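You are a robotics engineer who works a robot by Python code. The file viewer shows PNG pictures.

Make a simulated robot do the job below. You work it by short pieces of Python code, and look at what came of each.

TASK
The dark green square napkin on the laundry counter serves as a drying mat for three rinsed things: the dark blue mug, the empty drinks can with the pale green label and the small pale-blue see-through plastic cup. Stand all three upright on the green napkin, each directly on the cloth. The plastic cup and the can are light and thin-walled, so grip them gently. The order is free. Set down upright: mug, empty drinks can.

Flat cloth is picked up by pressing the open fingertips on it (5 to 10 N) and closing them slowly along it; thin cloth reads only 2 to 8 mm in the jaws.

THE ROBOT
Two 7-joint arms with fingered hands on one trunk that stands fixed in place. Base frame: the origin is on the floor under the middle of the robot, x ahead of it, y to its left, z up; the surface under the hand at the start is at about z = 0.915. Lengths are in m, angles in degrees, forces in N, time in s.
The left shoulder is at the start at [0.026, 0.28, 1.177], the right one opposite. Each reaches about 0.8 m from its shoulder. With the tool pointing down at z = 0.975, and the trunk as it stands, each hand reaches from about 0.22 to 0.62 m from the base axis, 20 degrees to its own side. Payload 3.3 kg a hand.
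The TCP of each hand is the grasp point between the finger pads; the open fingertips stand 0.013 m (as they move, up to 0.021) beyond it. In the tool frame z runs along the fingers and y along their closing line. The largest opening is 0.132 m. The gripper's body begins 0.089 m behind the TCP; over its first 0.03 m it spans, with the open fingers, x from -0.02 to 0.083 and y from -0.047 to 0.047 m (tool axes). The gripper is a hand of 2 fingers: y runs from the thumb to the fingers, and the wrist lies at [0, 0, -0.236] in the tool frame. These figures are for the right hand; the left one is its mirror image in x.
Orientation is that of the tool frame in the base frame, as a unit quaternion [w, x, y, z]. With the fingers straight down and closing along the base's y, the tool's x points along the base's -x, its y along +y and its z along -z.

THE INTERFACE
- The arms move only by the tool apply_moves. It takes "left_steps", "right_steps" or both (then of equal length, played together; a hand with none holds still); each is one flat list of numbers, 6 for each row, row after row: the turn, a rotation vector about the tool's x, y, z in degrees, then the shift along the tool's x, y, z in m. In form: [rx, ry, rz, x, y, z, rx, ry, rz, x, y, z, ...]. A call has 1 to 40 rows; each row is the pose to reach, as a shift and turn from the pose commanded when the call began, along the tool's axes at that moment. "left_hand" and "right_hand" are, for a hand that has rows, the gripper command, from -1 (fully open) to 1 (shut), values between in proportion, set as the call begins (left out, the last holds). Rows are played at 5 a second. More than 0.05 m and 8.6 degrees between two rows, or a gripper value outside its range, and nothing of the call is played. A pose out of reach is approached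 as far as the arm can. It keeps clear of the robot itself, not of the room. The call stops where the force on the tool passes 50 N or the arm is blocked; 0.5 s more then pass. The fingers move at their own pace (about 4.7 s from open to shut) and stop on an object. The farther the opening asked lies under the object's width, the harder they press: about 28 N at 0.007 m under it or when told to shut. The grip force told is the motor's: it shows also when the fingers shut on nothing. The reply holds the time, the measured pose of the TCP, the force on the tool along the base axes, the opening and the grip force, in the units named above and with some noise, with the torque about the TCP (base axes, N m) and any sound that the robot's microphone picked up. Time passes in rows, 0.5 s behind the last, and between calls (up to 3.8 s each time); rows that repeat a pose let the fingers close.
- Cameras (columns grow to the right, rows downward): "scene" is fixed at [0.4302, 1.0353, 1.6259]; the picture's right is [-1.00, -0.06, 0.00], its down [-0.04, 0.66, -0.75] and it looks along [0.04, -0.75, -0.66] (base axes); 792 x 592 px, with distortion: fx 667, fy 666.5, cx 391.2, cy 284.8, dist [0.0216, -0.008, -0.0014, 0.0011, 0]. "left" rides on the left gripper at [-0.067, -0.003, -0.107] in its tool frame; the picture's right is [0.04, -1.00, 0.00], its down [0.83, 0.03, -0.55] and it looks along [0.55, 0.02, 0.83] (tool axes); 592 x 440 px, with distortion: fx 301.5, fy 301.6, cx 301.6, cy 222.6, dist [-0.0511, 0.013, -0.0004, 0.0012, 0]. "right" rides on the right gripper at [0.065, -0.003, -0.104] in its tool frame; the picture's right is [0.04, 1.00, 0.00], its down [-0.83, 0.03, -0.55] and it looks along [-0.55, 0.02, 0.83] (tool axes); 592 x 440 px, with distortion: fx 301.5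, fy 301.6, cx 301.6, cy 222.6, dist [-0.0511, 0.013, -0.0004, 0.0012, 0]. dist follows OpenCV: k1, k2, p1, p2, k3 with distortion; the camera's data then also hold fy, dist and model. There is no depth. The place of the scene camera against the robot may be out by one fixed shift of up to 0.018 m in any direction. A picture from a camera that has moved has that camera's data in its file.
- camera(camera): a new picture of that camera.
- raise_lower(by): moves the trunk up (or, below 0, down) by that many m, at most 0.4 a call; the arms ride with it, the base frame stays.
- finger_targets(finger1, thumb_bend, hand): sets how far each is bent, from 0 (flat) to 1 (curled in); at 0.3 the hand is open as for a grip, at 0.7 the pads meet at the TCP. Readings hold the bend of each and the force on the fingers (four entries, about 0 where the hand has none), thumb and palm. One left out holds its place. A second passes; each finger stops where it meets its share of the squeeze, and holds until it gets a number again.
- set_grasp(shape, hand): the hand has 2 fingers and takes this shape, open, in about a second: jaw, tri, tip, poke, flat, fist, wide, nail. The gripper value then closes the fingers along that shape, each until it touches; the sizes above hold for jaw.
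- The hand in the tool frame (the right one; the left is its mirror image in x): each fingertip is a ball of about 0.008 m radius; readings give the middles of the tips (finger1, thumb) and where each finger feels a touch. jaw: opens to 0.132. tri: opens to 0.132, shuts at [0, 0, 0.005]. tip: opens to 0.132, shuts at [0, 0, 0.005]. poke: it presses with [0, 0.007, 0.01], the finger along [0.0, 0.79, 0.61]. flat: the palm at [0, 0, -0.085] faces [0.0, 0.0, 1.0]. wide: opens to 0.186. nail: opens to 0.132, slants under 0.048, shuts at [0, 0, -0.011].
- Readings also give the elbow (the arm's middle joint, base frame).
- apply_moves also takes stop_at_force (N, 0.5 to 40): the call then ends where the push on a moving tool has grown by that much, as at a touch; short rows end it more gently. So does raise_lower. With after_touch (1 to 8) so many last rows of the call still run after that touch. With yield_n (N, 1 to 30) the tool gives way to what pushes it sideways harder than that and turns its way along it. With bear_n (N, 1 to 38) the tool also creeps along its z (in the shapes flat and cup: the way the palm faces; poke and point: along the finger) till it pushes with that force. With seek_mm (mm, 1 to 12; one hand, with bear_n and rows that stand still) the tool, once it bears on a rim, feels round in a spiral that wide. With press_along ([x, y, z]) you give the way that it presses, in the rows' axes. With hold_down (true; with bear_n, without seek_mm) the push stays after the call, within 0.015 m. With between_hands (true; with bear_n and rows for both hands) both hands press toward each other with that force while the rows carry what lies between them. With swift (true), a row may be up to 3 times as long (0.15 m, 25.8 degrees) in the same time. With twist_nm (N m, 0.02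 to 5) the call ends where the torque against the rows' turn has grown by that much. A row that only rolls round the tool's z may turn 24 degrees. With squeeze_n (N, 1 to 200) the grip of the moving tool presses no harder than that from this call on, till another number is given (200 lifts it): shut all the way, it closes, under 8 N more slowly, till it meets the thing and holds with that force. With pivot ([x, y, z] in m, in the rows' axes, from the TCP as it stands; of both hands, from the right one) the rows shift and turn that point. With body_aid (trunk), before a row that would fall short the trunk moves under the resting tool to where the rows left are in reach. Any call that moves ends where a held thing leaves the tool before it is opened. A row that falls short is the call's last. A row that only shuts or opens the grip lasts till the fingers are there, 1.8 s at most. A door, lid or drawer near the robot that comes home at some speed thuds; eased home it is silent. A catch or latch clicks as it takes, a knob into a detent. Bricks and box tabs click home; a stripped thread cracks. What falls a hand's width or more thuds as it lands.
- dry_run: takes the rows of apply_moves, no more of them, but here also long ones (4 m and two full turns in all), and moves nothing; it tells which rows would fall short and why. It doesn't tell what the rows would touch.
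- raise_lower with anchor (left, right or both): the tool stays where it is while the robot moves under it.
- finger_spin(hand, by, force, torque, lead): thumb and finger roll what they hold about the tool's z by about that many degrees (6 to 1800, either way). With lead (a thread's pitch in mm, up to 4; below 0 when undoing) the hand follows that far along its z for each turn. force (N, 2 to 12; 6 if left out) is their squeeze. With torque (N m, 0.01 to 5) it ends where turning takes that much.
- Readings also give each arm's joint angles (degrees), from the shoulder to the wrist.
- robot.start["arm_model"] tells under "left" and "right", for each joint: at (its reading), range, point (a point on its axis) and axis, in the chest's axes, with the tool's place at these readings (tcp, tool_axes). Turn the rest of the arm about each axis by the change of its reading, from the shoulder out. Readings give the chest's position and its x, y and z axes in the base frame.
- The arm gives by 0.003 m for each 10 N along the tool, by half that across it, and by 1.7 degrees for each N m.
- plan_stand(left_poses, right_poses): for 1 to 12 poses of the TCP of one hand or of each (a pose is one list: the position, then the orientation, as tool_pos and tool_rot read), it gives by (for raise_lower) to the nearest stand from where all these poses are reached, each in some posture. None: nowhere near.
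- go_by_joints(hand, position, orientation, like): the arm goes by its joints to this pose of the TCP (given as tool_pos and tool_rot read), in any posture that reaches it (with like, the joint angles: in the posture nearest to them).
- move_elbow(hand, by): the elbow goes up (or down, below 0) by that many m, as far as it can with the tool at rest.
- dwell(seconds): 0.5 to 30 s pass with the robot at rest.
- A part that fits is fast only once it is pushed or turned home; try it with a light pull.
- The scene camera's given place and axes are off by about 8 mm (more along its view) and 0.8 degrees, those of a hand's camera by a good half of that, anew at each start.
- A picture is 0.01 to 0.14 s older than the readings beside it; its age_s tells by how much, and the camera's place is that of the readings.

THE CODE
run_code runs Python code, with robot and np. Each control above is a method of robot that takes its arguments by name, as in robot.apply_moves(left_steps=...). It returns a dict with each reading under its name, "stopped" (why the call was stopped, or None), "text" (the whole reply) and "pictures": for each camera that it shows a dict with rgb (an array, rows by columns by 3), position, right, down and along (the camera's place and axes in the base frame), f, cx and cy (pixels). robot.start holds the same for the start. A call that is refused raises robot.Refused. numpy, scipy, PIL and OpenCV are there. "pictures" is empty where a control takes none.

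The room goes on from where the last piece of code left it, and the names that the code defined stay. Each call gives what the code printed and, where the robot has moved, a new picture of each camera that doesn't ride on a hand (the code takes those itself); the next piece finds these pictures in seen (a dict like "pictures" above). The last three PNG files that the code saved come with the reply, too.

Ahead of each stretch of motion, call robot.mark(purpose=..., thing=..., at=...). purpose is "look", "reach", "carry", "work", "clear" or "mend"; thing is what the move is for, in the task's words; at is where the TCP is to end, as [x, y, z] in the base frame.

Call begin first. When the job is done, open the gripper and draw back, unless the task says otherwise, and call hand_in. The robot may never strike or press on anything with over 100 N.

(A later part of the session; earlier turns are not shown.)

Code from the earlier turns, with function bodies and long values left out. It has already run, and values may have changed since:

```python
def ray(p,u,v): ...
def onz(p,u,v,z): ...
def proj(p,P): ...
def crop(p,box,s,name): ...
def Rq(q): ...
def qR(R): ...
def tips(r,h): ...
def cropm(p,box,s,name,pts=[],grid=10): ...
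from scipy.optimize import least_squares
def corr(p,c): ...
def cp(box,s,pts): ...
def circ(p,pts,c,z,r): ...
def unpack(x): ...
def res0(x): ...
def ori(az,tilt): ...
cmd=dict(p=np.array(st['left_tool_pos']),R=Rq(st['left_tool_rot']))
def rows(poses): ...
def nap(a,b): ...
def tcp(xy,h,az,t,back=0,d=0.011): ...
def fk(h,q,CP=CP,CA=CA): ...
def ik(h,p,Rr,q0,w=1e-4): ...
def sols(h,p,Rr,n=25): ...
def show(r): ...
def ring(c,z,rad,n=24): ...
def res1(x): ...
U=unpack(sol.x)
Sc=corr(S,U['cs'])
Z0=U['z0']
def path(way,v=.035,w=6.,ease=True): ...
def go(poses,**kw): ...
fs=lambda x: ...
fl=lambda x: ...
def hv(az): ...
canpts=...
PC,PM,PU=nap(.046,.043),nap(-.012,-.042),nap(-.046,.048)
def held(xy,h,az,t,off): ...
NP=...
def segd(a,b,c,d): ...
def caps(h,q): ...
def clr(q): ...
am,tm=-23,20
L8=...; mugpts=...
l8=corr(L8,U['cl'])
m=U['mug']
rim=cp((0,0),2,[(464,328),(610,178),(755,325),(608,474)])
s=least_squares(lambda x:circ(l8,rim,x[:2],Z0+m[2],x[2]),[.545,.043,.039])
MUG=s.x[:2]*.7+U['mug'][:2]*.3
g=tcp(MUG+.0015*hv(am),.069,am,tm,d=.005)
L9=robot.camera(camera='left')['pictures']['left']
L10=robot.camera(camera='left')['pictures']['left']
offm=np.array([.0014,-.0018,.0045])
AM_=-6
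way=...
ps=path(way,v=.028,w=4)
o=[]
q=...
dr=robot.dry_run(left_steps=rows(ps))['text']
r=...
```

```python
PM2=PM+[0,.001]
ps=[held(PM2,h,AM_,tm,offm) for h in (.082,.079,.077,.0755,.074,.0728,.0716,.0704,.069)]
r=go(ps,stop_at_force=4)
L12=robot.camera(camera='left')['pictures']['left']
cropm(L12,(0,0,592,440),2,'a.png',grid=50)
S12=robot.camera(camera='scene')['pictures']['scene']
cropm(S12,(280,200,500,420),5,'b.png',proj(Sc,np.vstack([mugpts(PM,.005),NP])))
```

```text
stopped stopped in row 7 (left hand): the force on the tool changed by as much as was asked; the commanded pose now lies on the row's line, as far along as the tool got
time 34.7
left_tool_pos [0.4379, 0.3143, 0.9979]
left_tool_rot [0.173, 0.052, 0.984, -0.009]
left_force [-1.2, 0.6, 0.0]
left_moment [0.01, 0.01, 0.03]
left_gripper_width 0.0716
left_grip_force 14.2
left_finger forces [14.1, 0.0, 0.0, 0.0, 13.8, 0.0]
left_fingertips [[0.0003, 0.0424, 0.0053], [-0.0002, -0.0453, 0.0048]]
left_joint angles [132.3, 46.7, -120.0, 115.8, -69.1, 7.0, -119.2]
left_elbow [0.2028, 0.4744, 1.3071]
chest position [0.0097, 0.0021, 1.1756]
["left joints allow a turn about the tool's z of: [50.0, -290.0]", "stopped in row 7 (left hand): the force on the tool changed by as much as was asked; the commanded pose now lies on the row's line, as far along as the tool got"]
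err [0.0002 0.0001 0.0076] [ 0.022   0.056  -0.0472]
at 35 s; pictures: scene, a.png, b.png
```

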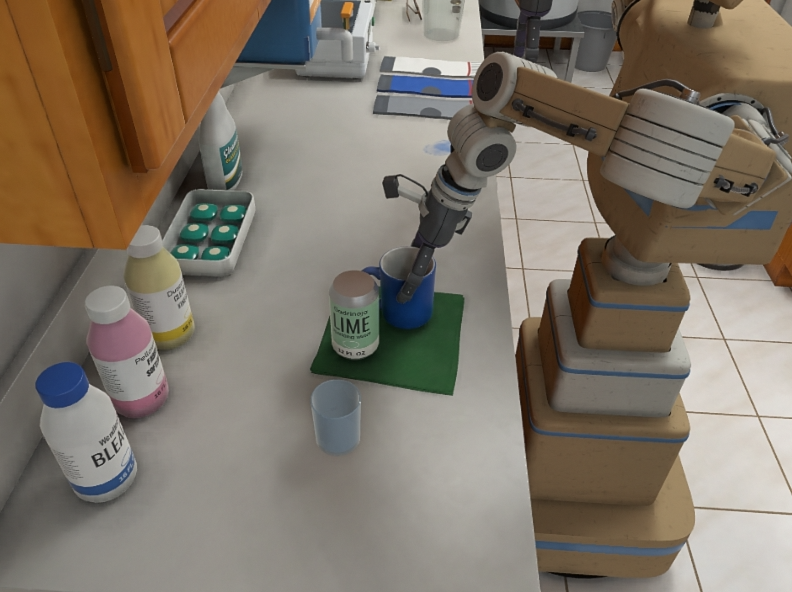

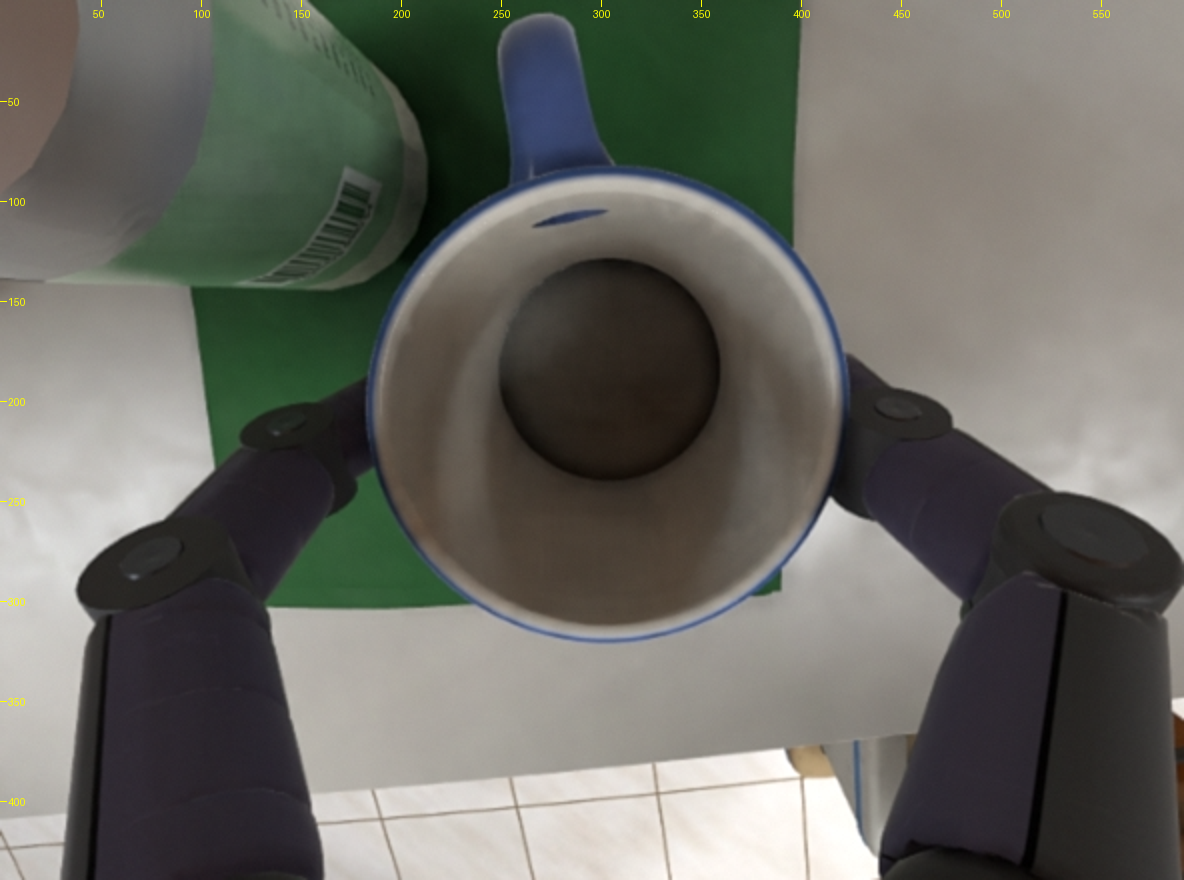

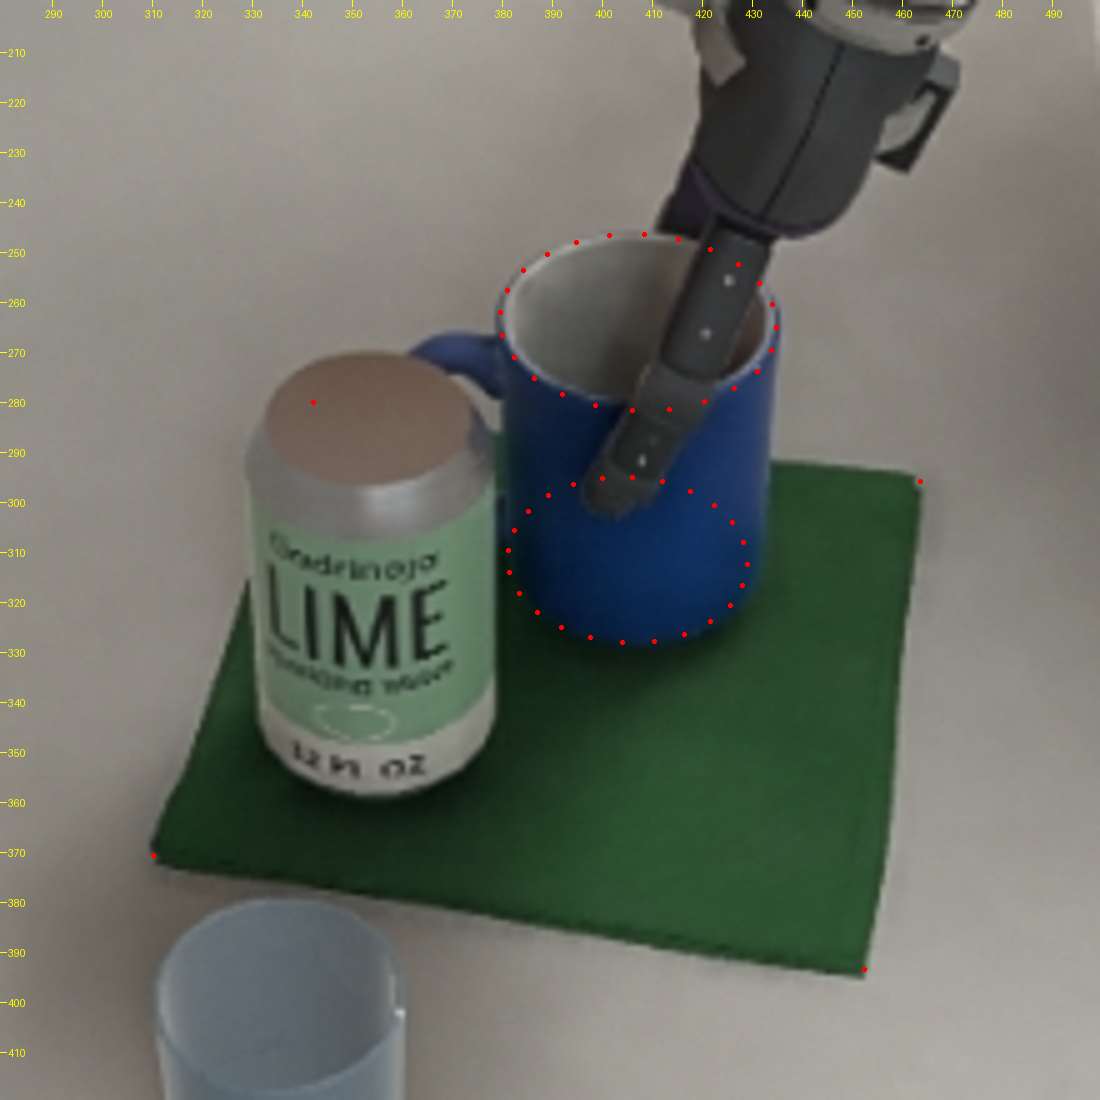

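```python
cmd.update(p=np.r_[held(PM2,.08,AM_,tm,offm)[0][:2],.9972],R=ori(AM_,tm))
up=(cmd['p']+np.r_[-.012*hv(AM_),.055],ori(AM_,tm))
robot.mark(purpose='clear',thing='dark blue mug',at=[float(a) for a in up[0]])
r=go([(cmd['p'],cmd['R'])],left_hand=-0.5)
CUP=U['cup'][:2]; TP=np.array(r['left_fingertips'])
def cyl(P,xy,rad,top): return np.hypot(np.maximum(np.linalg.norm(P[:,:2]-xy,axis=1)-rad,0),np.maximum(P[:,2]-top,0))
def fingpts(h):  # rough finger centre line for half-spacing h
    a=np.array([[0,h,.005],[0,h+.011,-.018],[0,h*.5+.036,-.047],[0,.038,-.09]]); return np.vstack([a,a*[1,-1,1]])
for au,tu,ap in((15,20,-35),(5,22,-35),(15,22,-28)):
    g=tcp(CUP,.054,au,tu,d=.005); pre=(g[0]+np.r_[-.015*hv(au),.07],g[1])
    ps=path([up,(np.array([.44,.40,1.088]),ori((au+AM_)/2,tu)),pre],v=.032,w=5)
    q=np.array(r['left_joint angles']); print(au,tu,len(ps))
    ex=[g,tcp(CUP-[.04,.01],.1,au-15,tu),tcp(PU,.09,ap,tu),tcp(PU,.059,ap,tu,d=.005),tcp(PU,.059,ap,tu,.13)]
    print([round(min(cyl(p_+R_.apply(fingpts(.058)),PC,.033,1.041).min(),cyl(p_+R_.apply(fingpts(.058)),PM,.04,1.017).min())-.01,3) for p_,R_ in ps+[g]])
    F=ex[3][0]+ex[3][1].apply(fingpts(.05)); print('place',cyl(F,PC,.033,1.041).min()-.012,cyl(F,PM,.04,1.017).min()-.012)
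    for p_ in ps[2::3]+[ps[-1]]+ex:
        q,e=ik('left',*p_,q); print(np.round(q),round(e,4),fk('left',q)[2][[3,4,5]].ravel())
    print(robot.dry_run(left_steps=rows(ps+ex))['text'])
```

```text
stopped None
time 35.9
left_tool_pos [0.438, 0.3142, 0.998]
left_tool_rot [0.173, 0.052, 0.984, -0.008]
left_force [0.7, 0.2, 0.3]
left_moment [-0.02, 0.01, 0.0]
left_gripper_width 0.099
left_grip_force 0.1
left_finger forces [0.1, 0.0, 0.0, 0.0, 0.0, 0.0]
left_fingertips [[0.0001, 0.0585, 0.0062], [-0.0004, -0.0577, 0.005]]
left_joint angles [132.4, 46.7, -120.0, 115.8, -69.1, 7.0, -119.2]
left_elbow [0.203, 0.4728, 1.3062]
chest position [0.0098, 0.0021, 1.1756]
["left joints allow a turn about the tool's z of: [50.0, -290.0]"]
err [ 0.0003 -0.      0.0008] [ 0.1347  0.0501 -0.0273]
15 20 13
[np.float64(0.005), np.float64(0.006), np.float64(0.018), np.float64(0.032), np.float64(0.042), np.float64(0.055), np.float64(0.041), np.float64(0.031), np.float64(0.024), np.float64(0.021), np.float64(0.032), np.float64(0.037), np.float64(0.04), np.float64(0.04)]
place 0.0393076827354842 0.021544175021605955
[ 137.   48. -116.  115.  -75.   13. -120.] 0.0 [0.1864 0.4776 1.3233 0.3084 0.3191 1.3266 0.346  0.3235 1.2667]
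[ 144.   50. -120.  103.  -82.   18. -129.] 0.0 [0.1642 0.4886 1.3305 0.3184 0.3664 1.3668 0.3564 0.3819 1.309 ]
[ 141.   52. -125.   85.  -83.   16. -141.] 0.0 [0.1672 0.4951 1.3182 0.3521 0.4326 1.3618 0.3832 0.4536 1.3017]
[ 134.   50. -131.   67.  -75.   18. -151.] 0.0 [0.1903 0.4882 1.3027 0.3883 0.4833 1.3307 0.4152 0.5098 1.2708]
[ 133.   50. -131.   66.  -75.   18. -152.] 0.0 [0.193  0.4874 1.3004 0.3912 0.487  1.3273 0.4178 0.5139 1.2674]
[ 123.   51. -131.   67.  -65.   14. -149.] 0.0 [0.2056 0.4941 1.2665 0.4054 0.4953 1.259  0.4323 0.5177 1.1974]
[ 137.   58. -131.   76.  -74.   17. -165.] 0.0 [0.1608 0.5168 1.2856 0.3591 0.509  1.3108 0.3874 0.5291 1.249 ]
[ 153.   60. -147.  106.  -61.   24. -172.] 0.0001 [0.1243 0.5233 1.308  0.3079 0.4445 1.2983 0.3456 0.4532 1.239 ]
[ 148.   62. -147.  108.  -57.   19. -172.] 0.0 [0.1317 0.5285 1.2912 0.3129 0.4482 1.2641 0.3473 0.4522 1.2024]
[ 170.   58. -147.  106.  -75.   33. -172.] 0.018 [0.0846 0.5176 1.3385 0.263  0.4371 1.3799 0.3051 0.4583 1.3271]
left hand would fall short: row 18 (row 18: joint 3, 7 at its end (1 is at the shoulder); short by 0.092 m and 0.0 degrees; another posture of the arm reaches the last pose; with body_aid the robot looks for a place from which the rows are in reach)
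left fingertips at the last pose, as now bent (base frame): [[0.411, 0.479, 1.103], [0.344, 0.384, 1.104]]
5 22 13
[np.float64(0.005), np.float64(0.006), np.float64(0.018), np.float64(0.033), np.float64(0.041), np.float64(0.055), np.float64(0.044), np.float64(0.033), np.float64(0.026), np.float64(0.024), np.float64(0.033), np.float64(0.04), np.float64(0.042), np.float64(0.038)]
place 0.0393076827354842 0.021544175021605955
[ 137.   48. -116.  115.  -75.   14. -120.] 0.0 [0.1863 0.4776 1.3235 0.3083 0.3191 1.3268 0.3459 0.3235 1.267 ]
[ 144.   53. -119.  105.  -81.   16. -133.] 0.0 [0.1564 0.498  1.3239 0.31   0.3763 1.3639 0.3492 0.3892 1.3063]
[ 143.   55. -126.   87.  -80.   16. -149.] 0.0 [0.155  0.5064 1.3118 0.3405 0.4478 1.3583 0.3743 0.4661 1.2987]
[ 136.   53. -132.   69.  -73.   19. -162.] 0.0 [0.1768 0.5008 1.2979 0.3746 0.5013 1.3272 0.4045 0.5256 1.2678]
[ 135.   53. -132.   67.  -72.   19. -162.] 0.0 [0.1795 0.5001 1.2958 0.3775 0.5051 1.3238 0.407  0.5299 1.2644]
[ 125.   55. -131.   69.  -62.   15. -160.] 0.0 [0.1921 0.5059 1.2632 0.3919 0.511  1.2553 0.4219 0.5312 1.1944]
[ 144.   58. -146.   78.  -63.   25. -172.] 0.0 [0.1481 0.5175 1.2983 0.348  0.5207 1.3038 0.3807 0.5452 1.2459]
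[ 154.   62. -147.  108.  -61.   23. -172.] 0.0012 [0.1168 0.5299 1.3005 0.3002 0.4502 1.2951 0.3387 0.4566 1.236 ]
[ 149.   64. -147.  109.  -57.   18. -172.] 0.0015 [0.1242 0.5345 1.2843 0.3055 0.4532 1.2611 0.3406 0.4549 1.1996]
[ 170.   63. -142.  108.  -79.   30. -172.] 0.0197 [0.0791 0.5311 1.3186 0.2503 0.4452 1.3764 0.2928 0.4631 1.3226]
left hand would fall short: row 18 (row 18: joint 3, 7 at its end (1 is at the shoulder); short by 0.102 m and 0.0 degrees; another posture of the arm reaches the last pose; with body_aid the robot looks for a place from which the rows are in reach)
left fingertips at the last pose, as now bent (base frame): [[0.407, 0.482, 1.101], [0.34, 0.387, 1.102]]
15 22 13
[np.float64(0.005), np.float64(0.006), np.float64(0.018), np.float64(0.032), np.float64(0.042), np.float64(0.055), np.float64(0.041), np.float64(0.031), np.float64(0.024), np.float64(0.021), np.float64(0.032), np.float64(0.037), np.float64(0.039), np.float64(0.04)]
place 0.04530548516184933 0.015638349531081442
[ 137.   48. -116.  115.  -75.   13. -120.] 0.0 [0.1864 0.4776 1.3233 0.3084 0.3191 1.3266 0.346  0.3235 1.2667]
[ 144.   52. -119.  105.  -82.   16. -128.] 0.0 [0.1596 0.494  1.3269 0.3104 0.3678 1.3639 0.3491 0.3815 1.3062]
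[ 142.   54. -124.   89.  -82.   13. -140.] 0.0 [0.1606 0.5021 1.3135 0.343  0.4336 1.3589 0.3756 0.4521 1.2988]
[ 135.   52. -130.   71.  -75.   14. -150.] 0.0 [0.1812 0.4973 1.2987 0.3786 0.4847 1.3282 0.4076 0.5078 1.2678]
[ 134.   52. -130.   70.  -74.   14. -150.] 0.0 [0.1837 0.4967 1.2966 0.3815 0.4885 1.3248 0.4102 0.5118 1.2644]
[ 124.   54. -130.   71.  -64.   11. -148.] 0.0 [0.1964 0.5024 1.264  0.3962 0.4967 1.2563 0.4247 0.5157 1.1944]
[ 137.   61. -130.   79.  -73.   14. -164.] 0.0 [0.1515 0.5245 1.2792 0.3491 0.5122 1.3077 0.3793 0.5291 1.2459]
[ 141.   68. -125.  109.  -73.   16. -167.] 0.0 [0.1245 0.5406 1.2678 0.298  0.4456 1.2974 0.3331 0.4483 1.2359]
[ 137.   69. -127.  110.  -68.   11. -167.] 0.0 [0.1274 0.544  1.2538 0.3031 0.4489 1.2625 0.3351 0.4473 1.1994]
[ 168.   65. -137.  106.  -84.   30. -172.] 0.0 [0.0815 0.5357 1.3091 0.2493 0.4534 1.3805 0.2901 0.4712 1.3255]
every row is in reach
left fingertips at the last pose, as now bent (base frame): [[0.398, 0.48, 1.101], [0.343, 0.378, 1.102]]
at 36 s; pictures: scene
```

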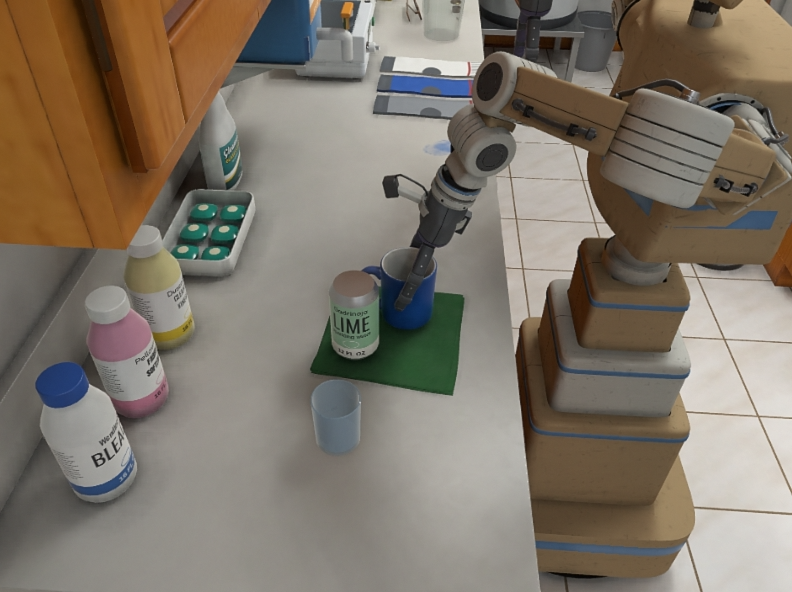

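```python
au,tu,ap=12,23,-29
g=tcp(CUP,.054,au,tu,d=.005); pre=(g[0]+np.r_[-.018*hv(au),.072],g[1])
ps=path([up,(np.array([.435,.41,1.097]),ori(3,tu)),pre],v=.032,w=5)
print([float(round(min(cyl(p_+R_.apply(fingpts(.058)),PC,.033,1.041).min(),cyl(p_+R_.apply(fingpts(.058)),PM,.04,1.017).min())-.01,3)) for p_,R_ in ps+[g]])
dr=robot.dry_run(left_steps=rows(ps+[g]))['text'];print(dr)
if 'every row' in dr:
    robot.mark(purpose='reach',thing='pale-blue plastic cup',at=[float(a) for a in g[0]])
    r=go(ps)
    def cuppts(xy,dz=0):
        m=U['cup']; return np.vstack([ring(xy,Z0+dz+m[2],m[3]),ring(xy,Z0+dz+.001,m[4])])
    L13=robot.camera(camera='left')['pictures']['left']
    cropm(L13,(0,0,592,440),2,'a.png',proj(corr(L13,U['cl']),np.vstack([cuppts(CUP),tips(r,'left')])),grid=50)
```

```text
[0.005, 0.006, 0.019, 0.034, 0.046, 0.062, 0.053, 0.043, 0.035, 0.029, 0.034, 0.039, 0.04, 0.039]
every row is in reach
left fingertips at the last pose, as now bent (base frame): [[0.5, 0.596, 0.97], [0.524, 0.483, 0.971]]
stopped None
time 39.6
left_tool_pos [0.492, 0.5359, 1.0486]
left_tool_rot [0.197, -0.104, 0.975, 0.019]
left_force [0.9, -0.5, 0.3]
left_moment [0.01, 0.02, 0.0]
left_gripper_width 0.0993
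left_grip_force 0.0
left_finger forces [0.1, 0.0, 0.0, 0.0, 0.1, 0.1]
left_fingertips [[0.0001, 0.0585, 0.0062], [-0.0004, -0.0577, 0.005]]
left_joint angles [138.4, 53.7, -133.0, 73.9, -72.9, 15.2, -151.2]
left_elbow [0.1713, 0.5037, 1.3006]
chest position [0.0098, 0.0033, 1.1751]
["left joints allow a turn about the tool's z of: [20.0, -330.0]"]
err [-0.0005  0.0009  0.0014] [-0.2571  0.1272  0.1313]
at 40 s; pictures: scene, a.png
```

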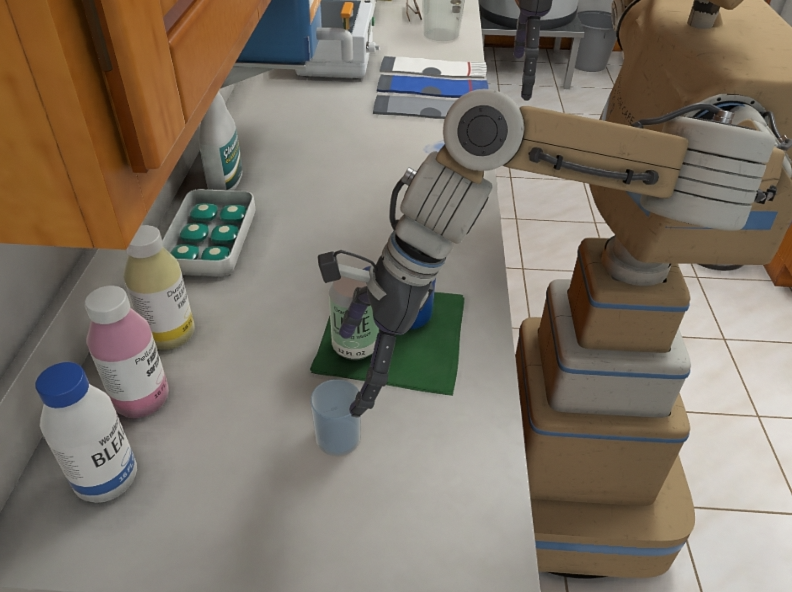

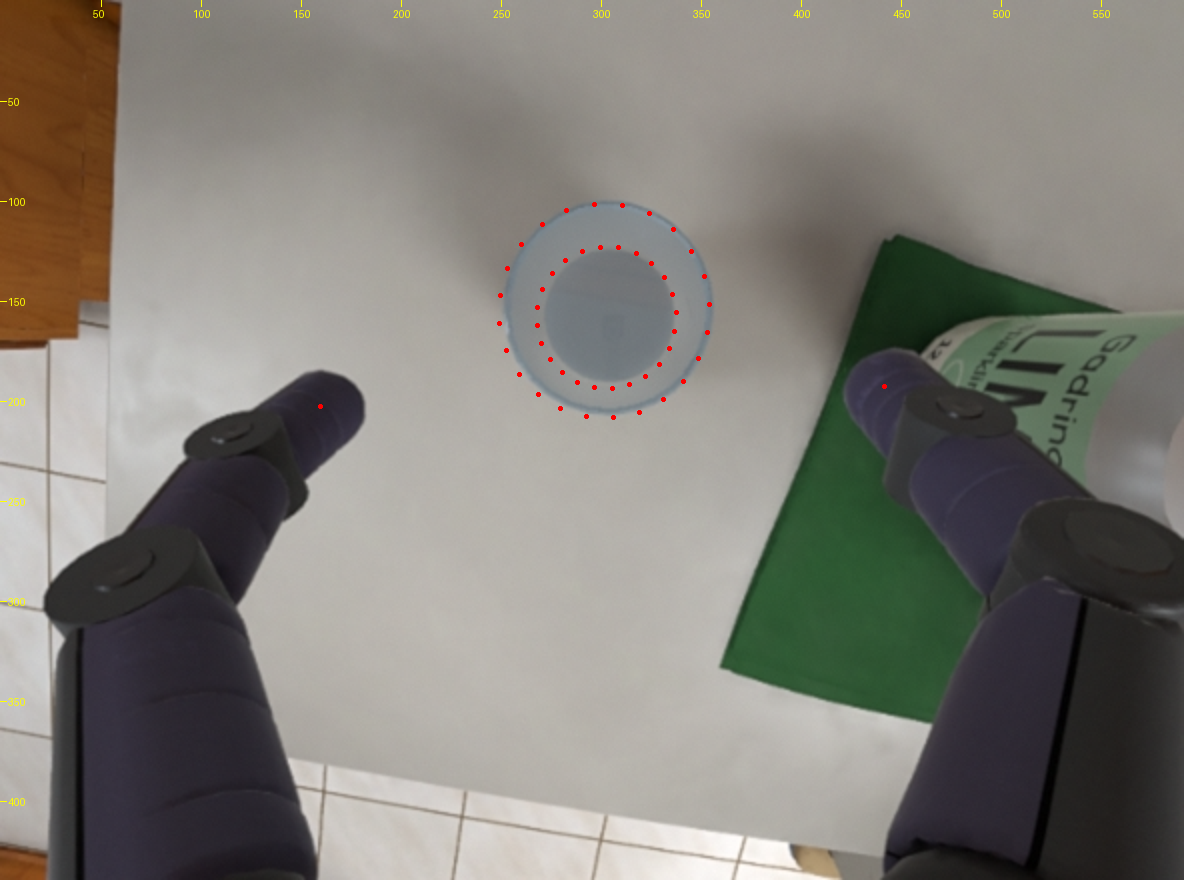

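```python
g=tcp(CUP+[.0003,-.0003],.054,au,tu,d=.005)
r=go(path([g],v=.02),left_hand=-0.32,squeeze_n=2.5)
L14=robot.camera(camera='left')['pictures']['left']
cropm(L14,(0,0,592,440),2,'a.png',proj(corr(L14,U['cl']),np.vstack([cuppts(CUP),tips(r,'left')])),grid=50)
print(tips(r,'left').mean(0),CUP)
```

```text
stopped None
time 41.4
left_tool_pos [0.5111, 0.5393, 0.9752]
left_tool_rot [0.197, -0.104, 0.975, 0.019]
left_force [-0.7, 0.7, 0.0]
left_moment [-0.02, -0.01, 0.01]
left_gripper_width 0.0868
left_grip_force 0.0
left_finger forces [0.0, 0.0, 0.0, 0.1, 0.0, 0.1]
left_fingertips [[0.0004, 0.0511, 0.0049], [-0.0004, -0.0526, 0.0052]]
left_joint angles [127.2, 55.3, -132.3, 74.1, -62.8, 10.9, -149.1]
left_elbow [0.1874, 0.5068, 1.266]
chest position [0.0099, 0.0033, 1.1751]
["left joints allow a turn about the tool's z of: [20.0, -330.0]"]
err [0.0007 0.0009 0.    ] [-0.2571  0.1272  0.1313]
[0.5132 0.539  0.9705] [0.512  0.5391]
at 41 s; pictures: scene, a.png
```

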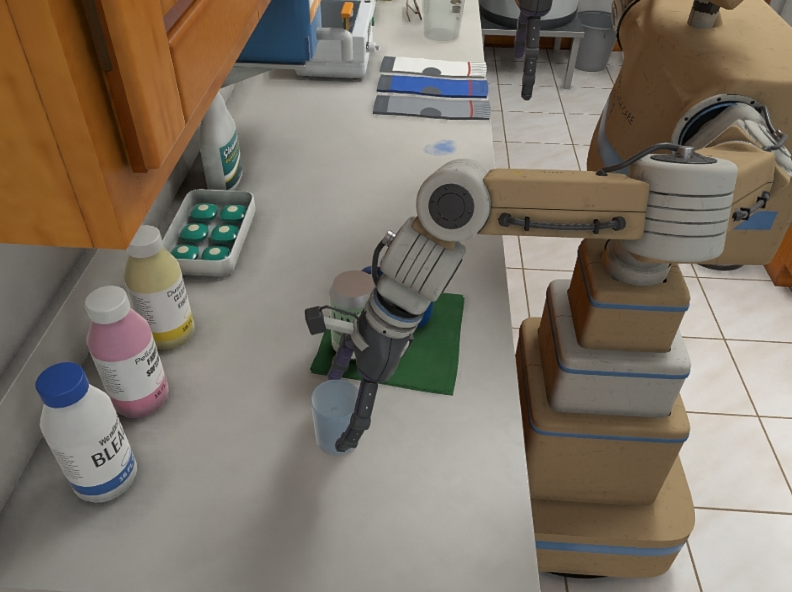

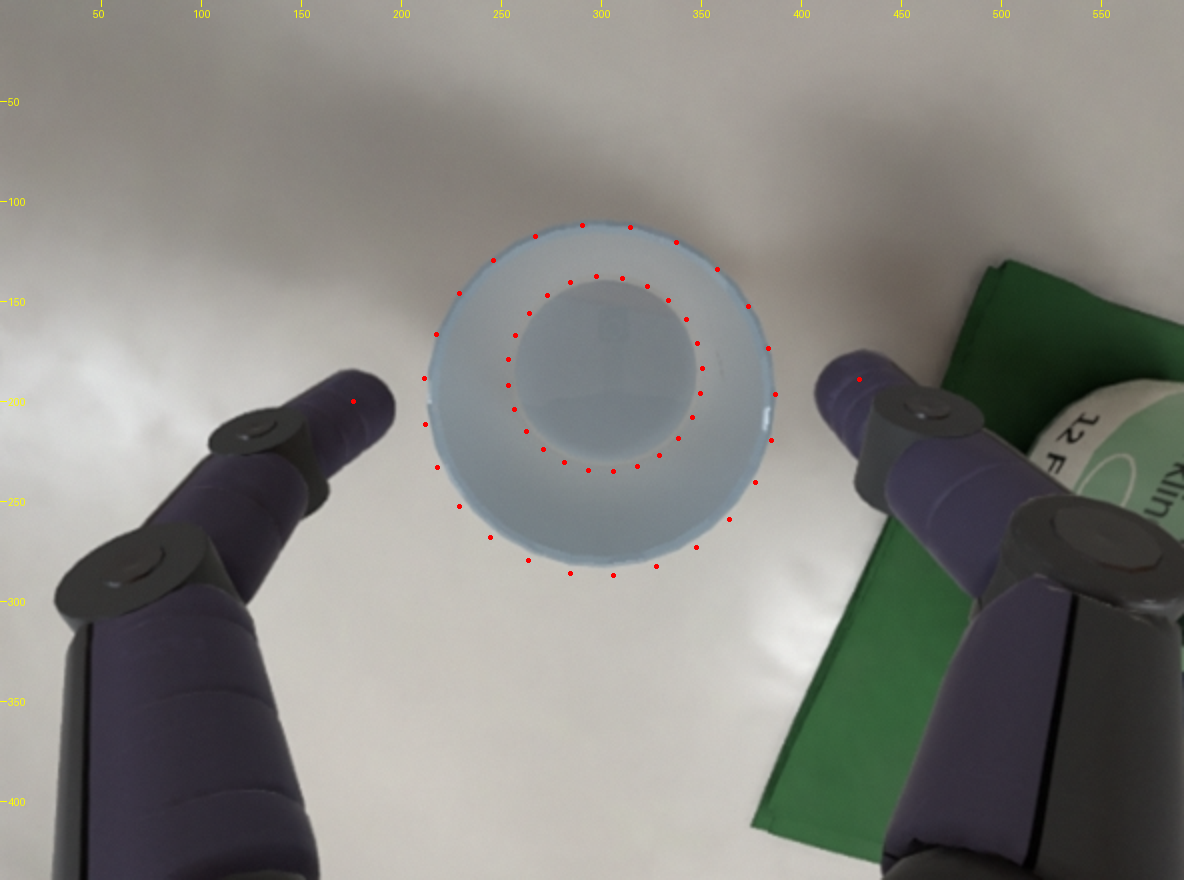

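```python
r=go([g],left_hand=1,squeeze_n=2.5)
print(r.get('left_touch'),r.get('left_mean force'))
L15=robot.camera(camera='left')['pictures']['left']
cropm(L15,(0,0,592,440),2,'a.png',proj(corr(L15,U['cl']),np.vstack([cuppts(CUP),tips(r,'left')])),grid=50)
offu=np.array(r['left_fingertips']).mean(0)
way=[held(CUP-[.004,0],.085,au,tu,offu),held([.44,.505],.105,-8,tu,offu),held(PU+[0,.025],.098,ap+3,tu,offu),held(PU,.071,ap,tu,offu)]
ps=path(way,v=.026,w=5)
for p_,R_ in ps:
    F=p_+R_.apply(fingpts(.038)); c_=(p_+R_.apply(offu))[:2]
    print(p_,np.round([cyl(F,PC,.033,1.041).min()-.012,cyl(F,PM,.04,1.017).min()-.012,np.linalg.norm(c_-PC)-.063,np.linalg.norm(c_-PM)-.069],3))
dr=robot.dry_run(left_steps=rows(ps+[held(PU,.057,ap,tu,offu),held(PU-[.015,-.005],.13,-24,tu,offu),held([.37,.42],.21,-5,tu,offu)]))['text'];print(dr)
```

```text
stopped None
time 44.1
left_tool_pos [0.5112, 0.5392, 0.9754]
left_tool_rot [0.197, -0.104, 0.975, 0.019]
left_force [0.0, 0.2, -1.0]
left_moment [-0.02, 0.0, 0.01]
left_gripper_width 0.053
left_grip_force 2.2
left_finger forces [3.3, 0.0, 0.0, 0.1, 3.3, 0.0]
left_fingertips [[0.0005, 0.0231, 0.005], [-0.0002, -0.0481, 0.0052]]
left_joint angles [127.3, 55.3, -132.3, 74.1, -62.8, 10.9, -149.1]
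left_elbow [0.1874, 0.5068, 1.266]
chest position [0.0099, 0.0034, 1.1751]
["left joints allow a turn about the tool's z of: [20.0, -330.0]"]
err [0.0008 0.0008 0.0002] [-0.2571  0.1272  0.1313]
[[-0.001, 0.0174, 0.0057], [-0.0017, -0.0422, 0.0045]] [0.14, 0.02, 0.02]
[0.5099 0.5406 0.9797] [0.049 0.132 0.077 0.161]
[0.5079 0.5466 0.993 ] [0.055 0.138 0.083 0.167]
[0.5029 0.5509 1.0072] [0.061 0.143 0.087 0.169]
[0.4906 0.5478 1.0149] [0.062 0.138 0.085 0.162]
[0.473  0.5406 1.0208] [0.063 0.13  0.08  0.151]
[0.4548 0.5306 1.0247] [0.065 0.121 0.075 0.139]
[0.4413 0.5194 1.0263] [0.069 0.111 0.071 0.126]
[0.4332 0.5051 1.026 ] [0.066 0.1   0.064 0.112]
[0.426  0.4845 1.0248] [0.062 0.084 0.054 0.092]
[0.4207 0.462  1.0225] [0.06  0.067 0.044 0.071]
[0.4188 0.4417 1.0193] [0.058 0.049 0.037 0.051]
[0.4189 0.4274 1.0075] [0.053 0.037 0.032 0.038]
[0.4192 0.4193 0.9961] [0.047 0.03  0.03  0.03 ]
[0.4194 0.4167 0.9923] [0.044 0.027 0.029 0.027]
left hand would fall short: row 17 (row 17: joint 1, 5 at its end (1 is at the shoulder); short by 0.015 m and 3.0 degrees; another posture of the arm reaches the last pose; with body_aid the robot looks for a place from which the rows are in reach)
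left fingertips at the last pose, as now bent (base frame): [[0.373, 0.455, 1.127], [0.367, 0.385, 1.127]]
at 44 s; pictures: scene, a.png
```

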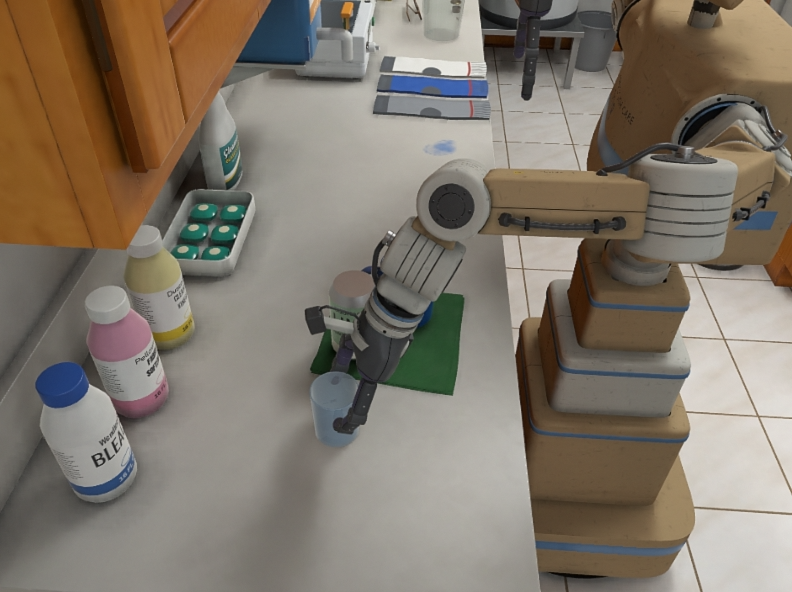

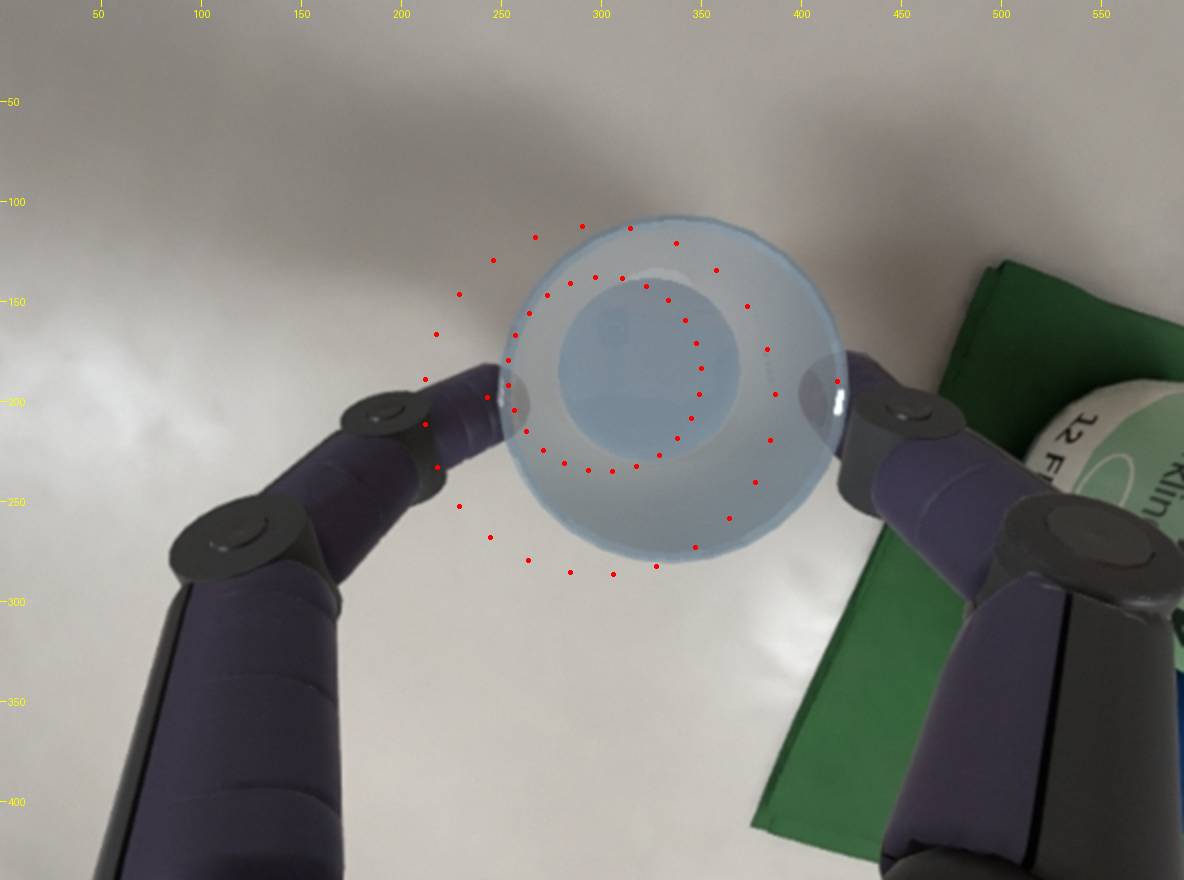

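```python
c0=(cmd['p']+cmd['R'].apply(offu))[:2]
way=[held(c0-[.005,0],.085,au,tu,offu),held([.445,.495],.103,-8,tu,offu),held(PU+[0,.022],.096,ap+3,tu,offu),held(PU,.071,ap,tu,offu)]
ps=path(way,v=.026,w=5); o=[]
for p_,R_ in ps+[held(PU,.059,ap,tu,offu)]:
    F=p_+R_.apply(fingpts(.058)); c_=(p_+R_.apply(offu))[:2]
    o.append([cyl(F,PC,.033,1.041).min()-.012,cyl(F,PM,.04,1.017).min()-.012,np.linalg.norm(c_-PC)-.063,np.linalg.norm(c_-PM)-.069])
print(np.min(o,0))
dr=robot.dry_run(left_steps=rows(ps+[held(PU,.057,ap,tu,offu)]))['text'];print(dr)
if 'every row' in dr and np.min(o)>.012:
    robot.mark(purpose='carry',thing='pale-blue plastic cup',at=[float(a) for a in held(PU,.06,ap,tu,offu)[0]])
    r=go(ps)
    L16=robot.camera(camera='left')['pictures']['left']
    cropm(L16,(0,0,592,440),2,'a.png',proj(corr(L16,U['cl']),np.vstack([cuppts(PU,.017),NP])),grid=50)
    S16=robot.camera(camera='scene')['pictures']['scene']
    cropm(S16,(280,200,500,420),5,'b.png',proj(Sc,np.vstack([cuppts(PU,.017),NP])))
```

```text
[0.0317 0.0179 0.0291 0.0272]
every row is in reach
left fingertips at the last pose, as now bent (base frame): [[0.432, 0.436, 0.974], [0.398, 0.374, 0.974]]
stopped None
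time 47.5
left_tool_pos [0.4185, 0.4182, 0.9933]
left_tool_rot [0.192, 0.245, 0.949, -0.05]
left_force [-0.5, -0.2, 0.6]
left_moment [-0.01, 0.01, 0.02]
left_gripper_width 0.053
left_grip_force 2.5
left_finger forces [3.3, 0.1, 0.0, 0.0, 3.1, 0.0]
left_fingertips [[0.0005, 0.0231, 0.005], [-0.0002, -0.0481, 0.0052]]
left_joint angles [140.1, 69.6, -127.7, 108.2, -69.8, 14.1, -169.7]
left_elbow [0.1194, 0.5448, 1.2576]
chest position [0.0094, 0.0033, 1.1751]
["left joints allow a turn about the tool's z of: [0.0, -340.0]"]
err [-0.0009  0.0015  0.001 ] [0.0135 0.1213 0.0389]
at 48 s; pictures: scene, a.png, b.png
```

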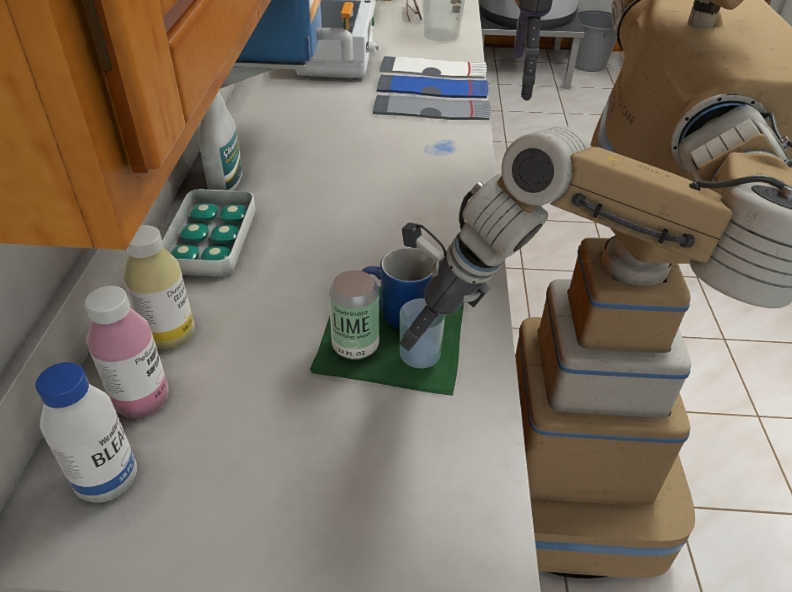

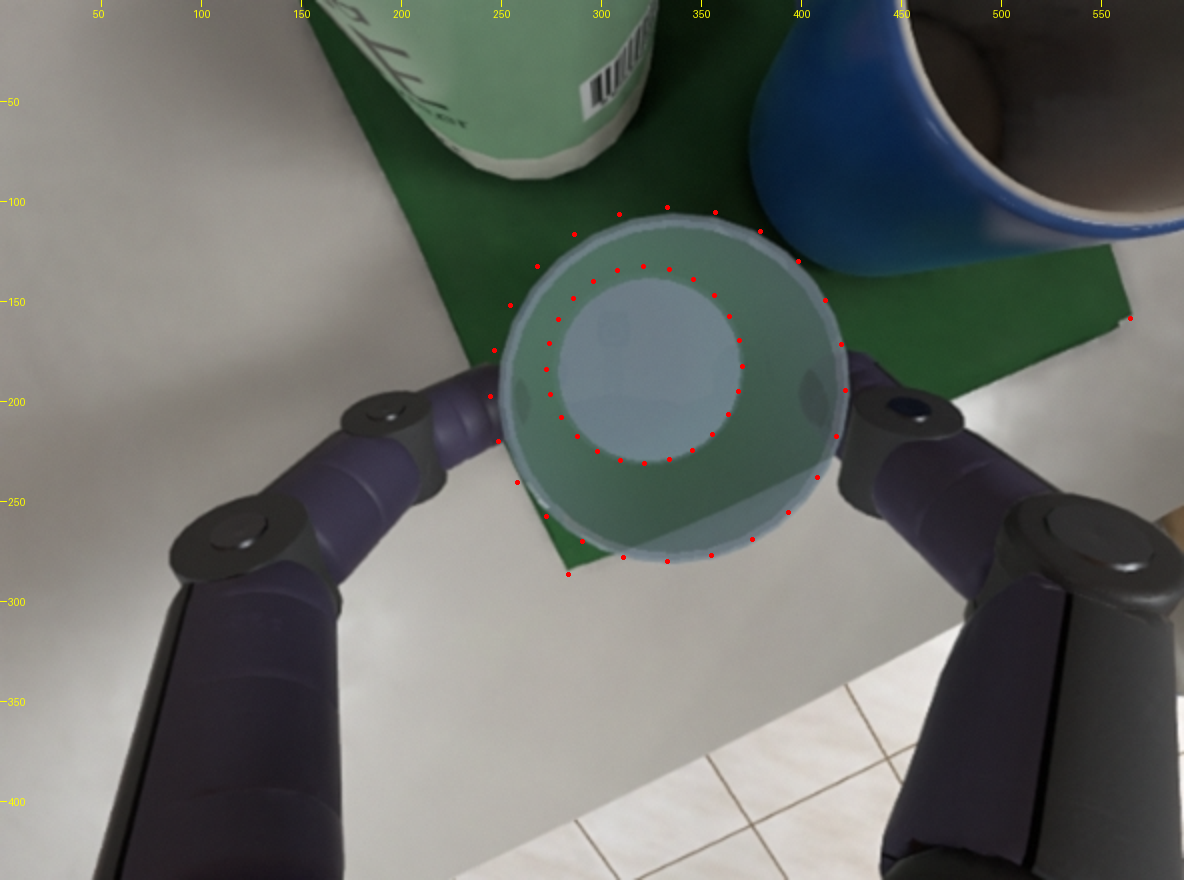

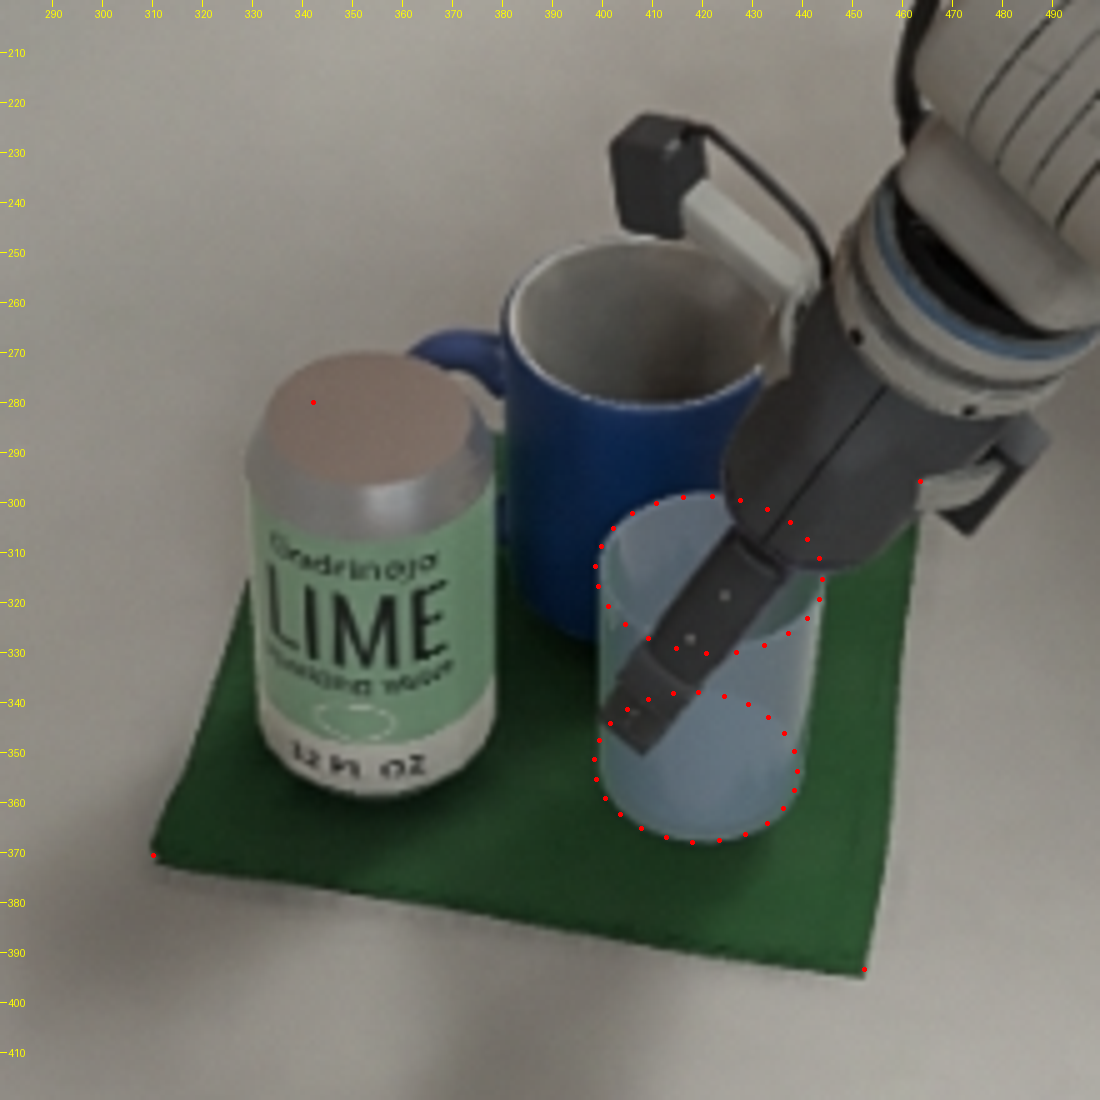

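```python
ps=[held(PU,h,ap,tu,offu) for h in (.068,.065,.0625,.061,.0596,.0584,.0572,.056,.055)]
r=go(ps,stop_at_force=1.5)
L17=robot.camera(camera='left')['pictures']['left']
cropm(L17,(0,0,592,440),2,'a.png',grid=50)
S17=robot.camera(camera='scene')['pictures']['scene']
cropm(S17,(280,200,500,420),5,'b.png',proj(Sc,np.vstack([cuppts(PU,.005),NP])))
```

```text
stopped stopped in row 7 (left hand): the force on the tool changed by as much as was asked; the commanded pose now lies on the row's line, as far along as the tool got
time 49.4
left_tool_pos [0.4185, 0.4161, 0.9817]
left_tool_rot [0.193, 0.243, 0.949, -0.051]
left_force [-1.0, 0.2, -0.7]
left_moment [-0.02, -0.01, -0.01]
left_gripper_width 0.0534
left_grip_force 2.1
left_finger forces [3.4, 0.0, 0.0, 0.0, 3.4, 0.0]
left_fingertips [[0.0005, 0.0231, 0.005], [0.0001, -0.0489, 0.0048]]
left_joint angles [138.2, 70.0, -127.9, 108.5, -68.1, 12.7, -169.8]
left_elbow [0.1206, 0.5447, 1.2511]
chest position [0.0093, 0.0032, 1.1751]
["left joints allow a turn about the tool's z of: [0.0, -340.0]", "stopped in row 7 (left hand): the force on the tool changed by as much as was asked; the commanded pose now lies on the row's line, as far along as the tool got"]
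err [-0.0009 -0.0006  0.0054] [-0.1676  0.0522  0.24  ]
at 49 s; pictures: scene, a.png, b.png
```

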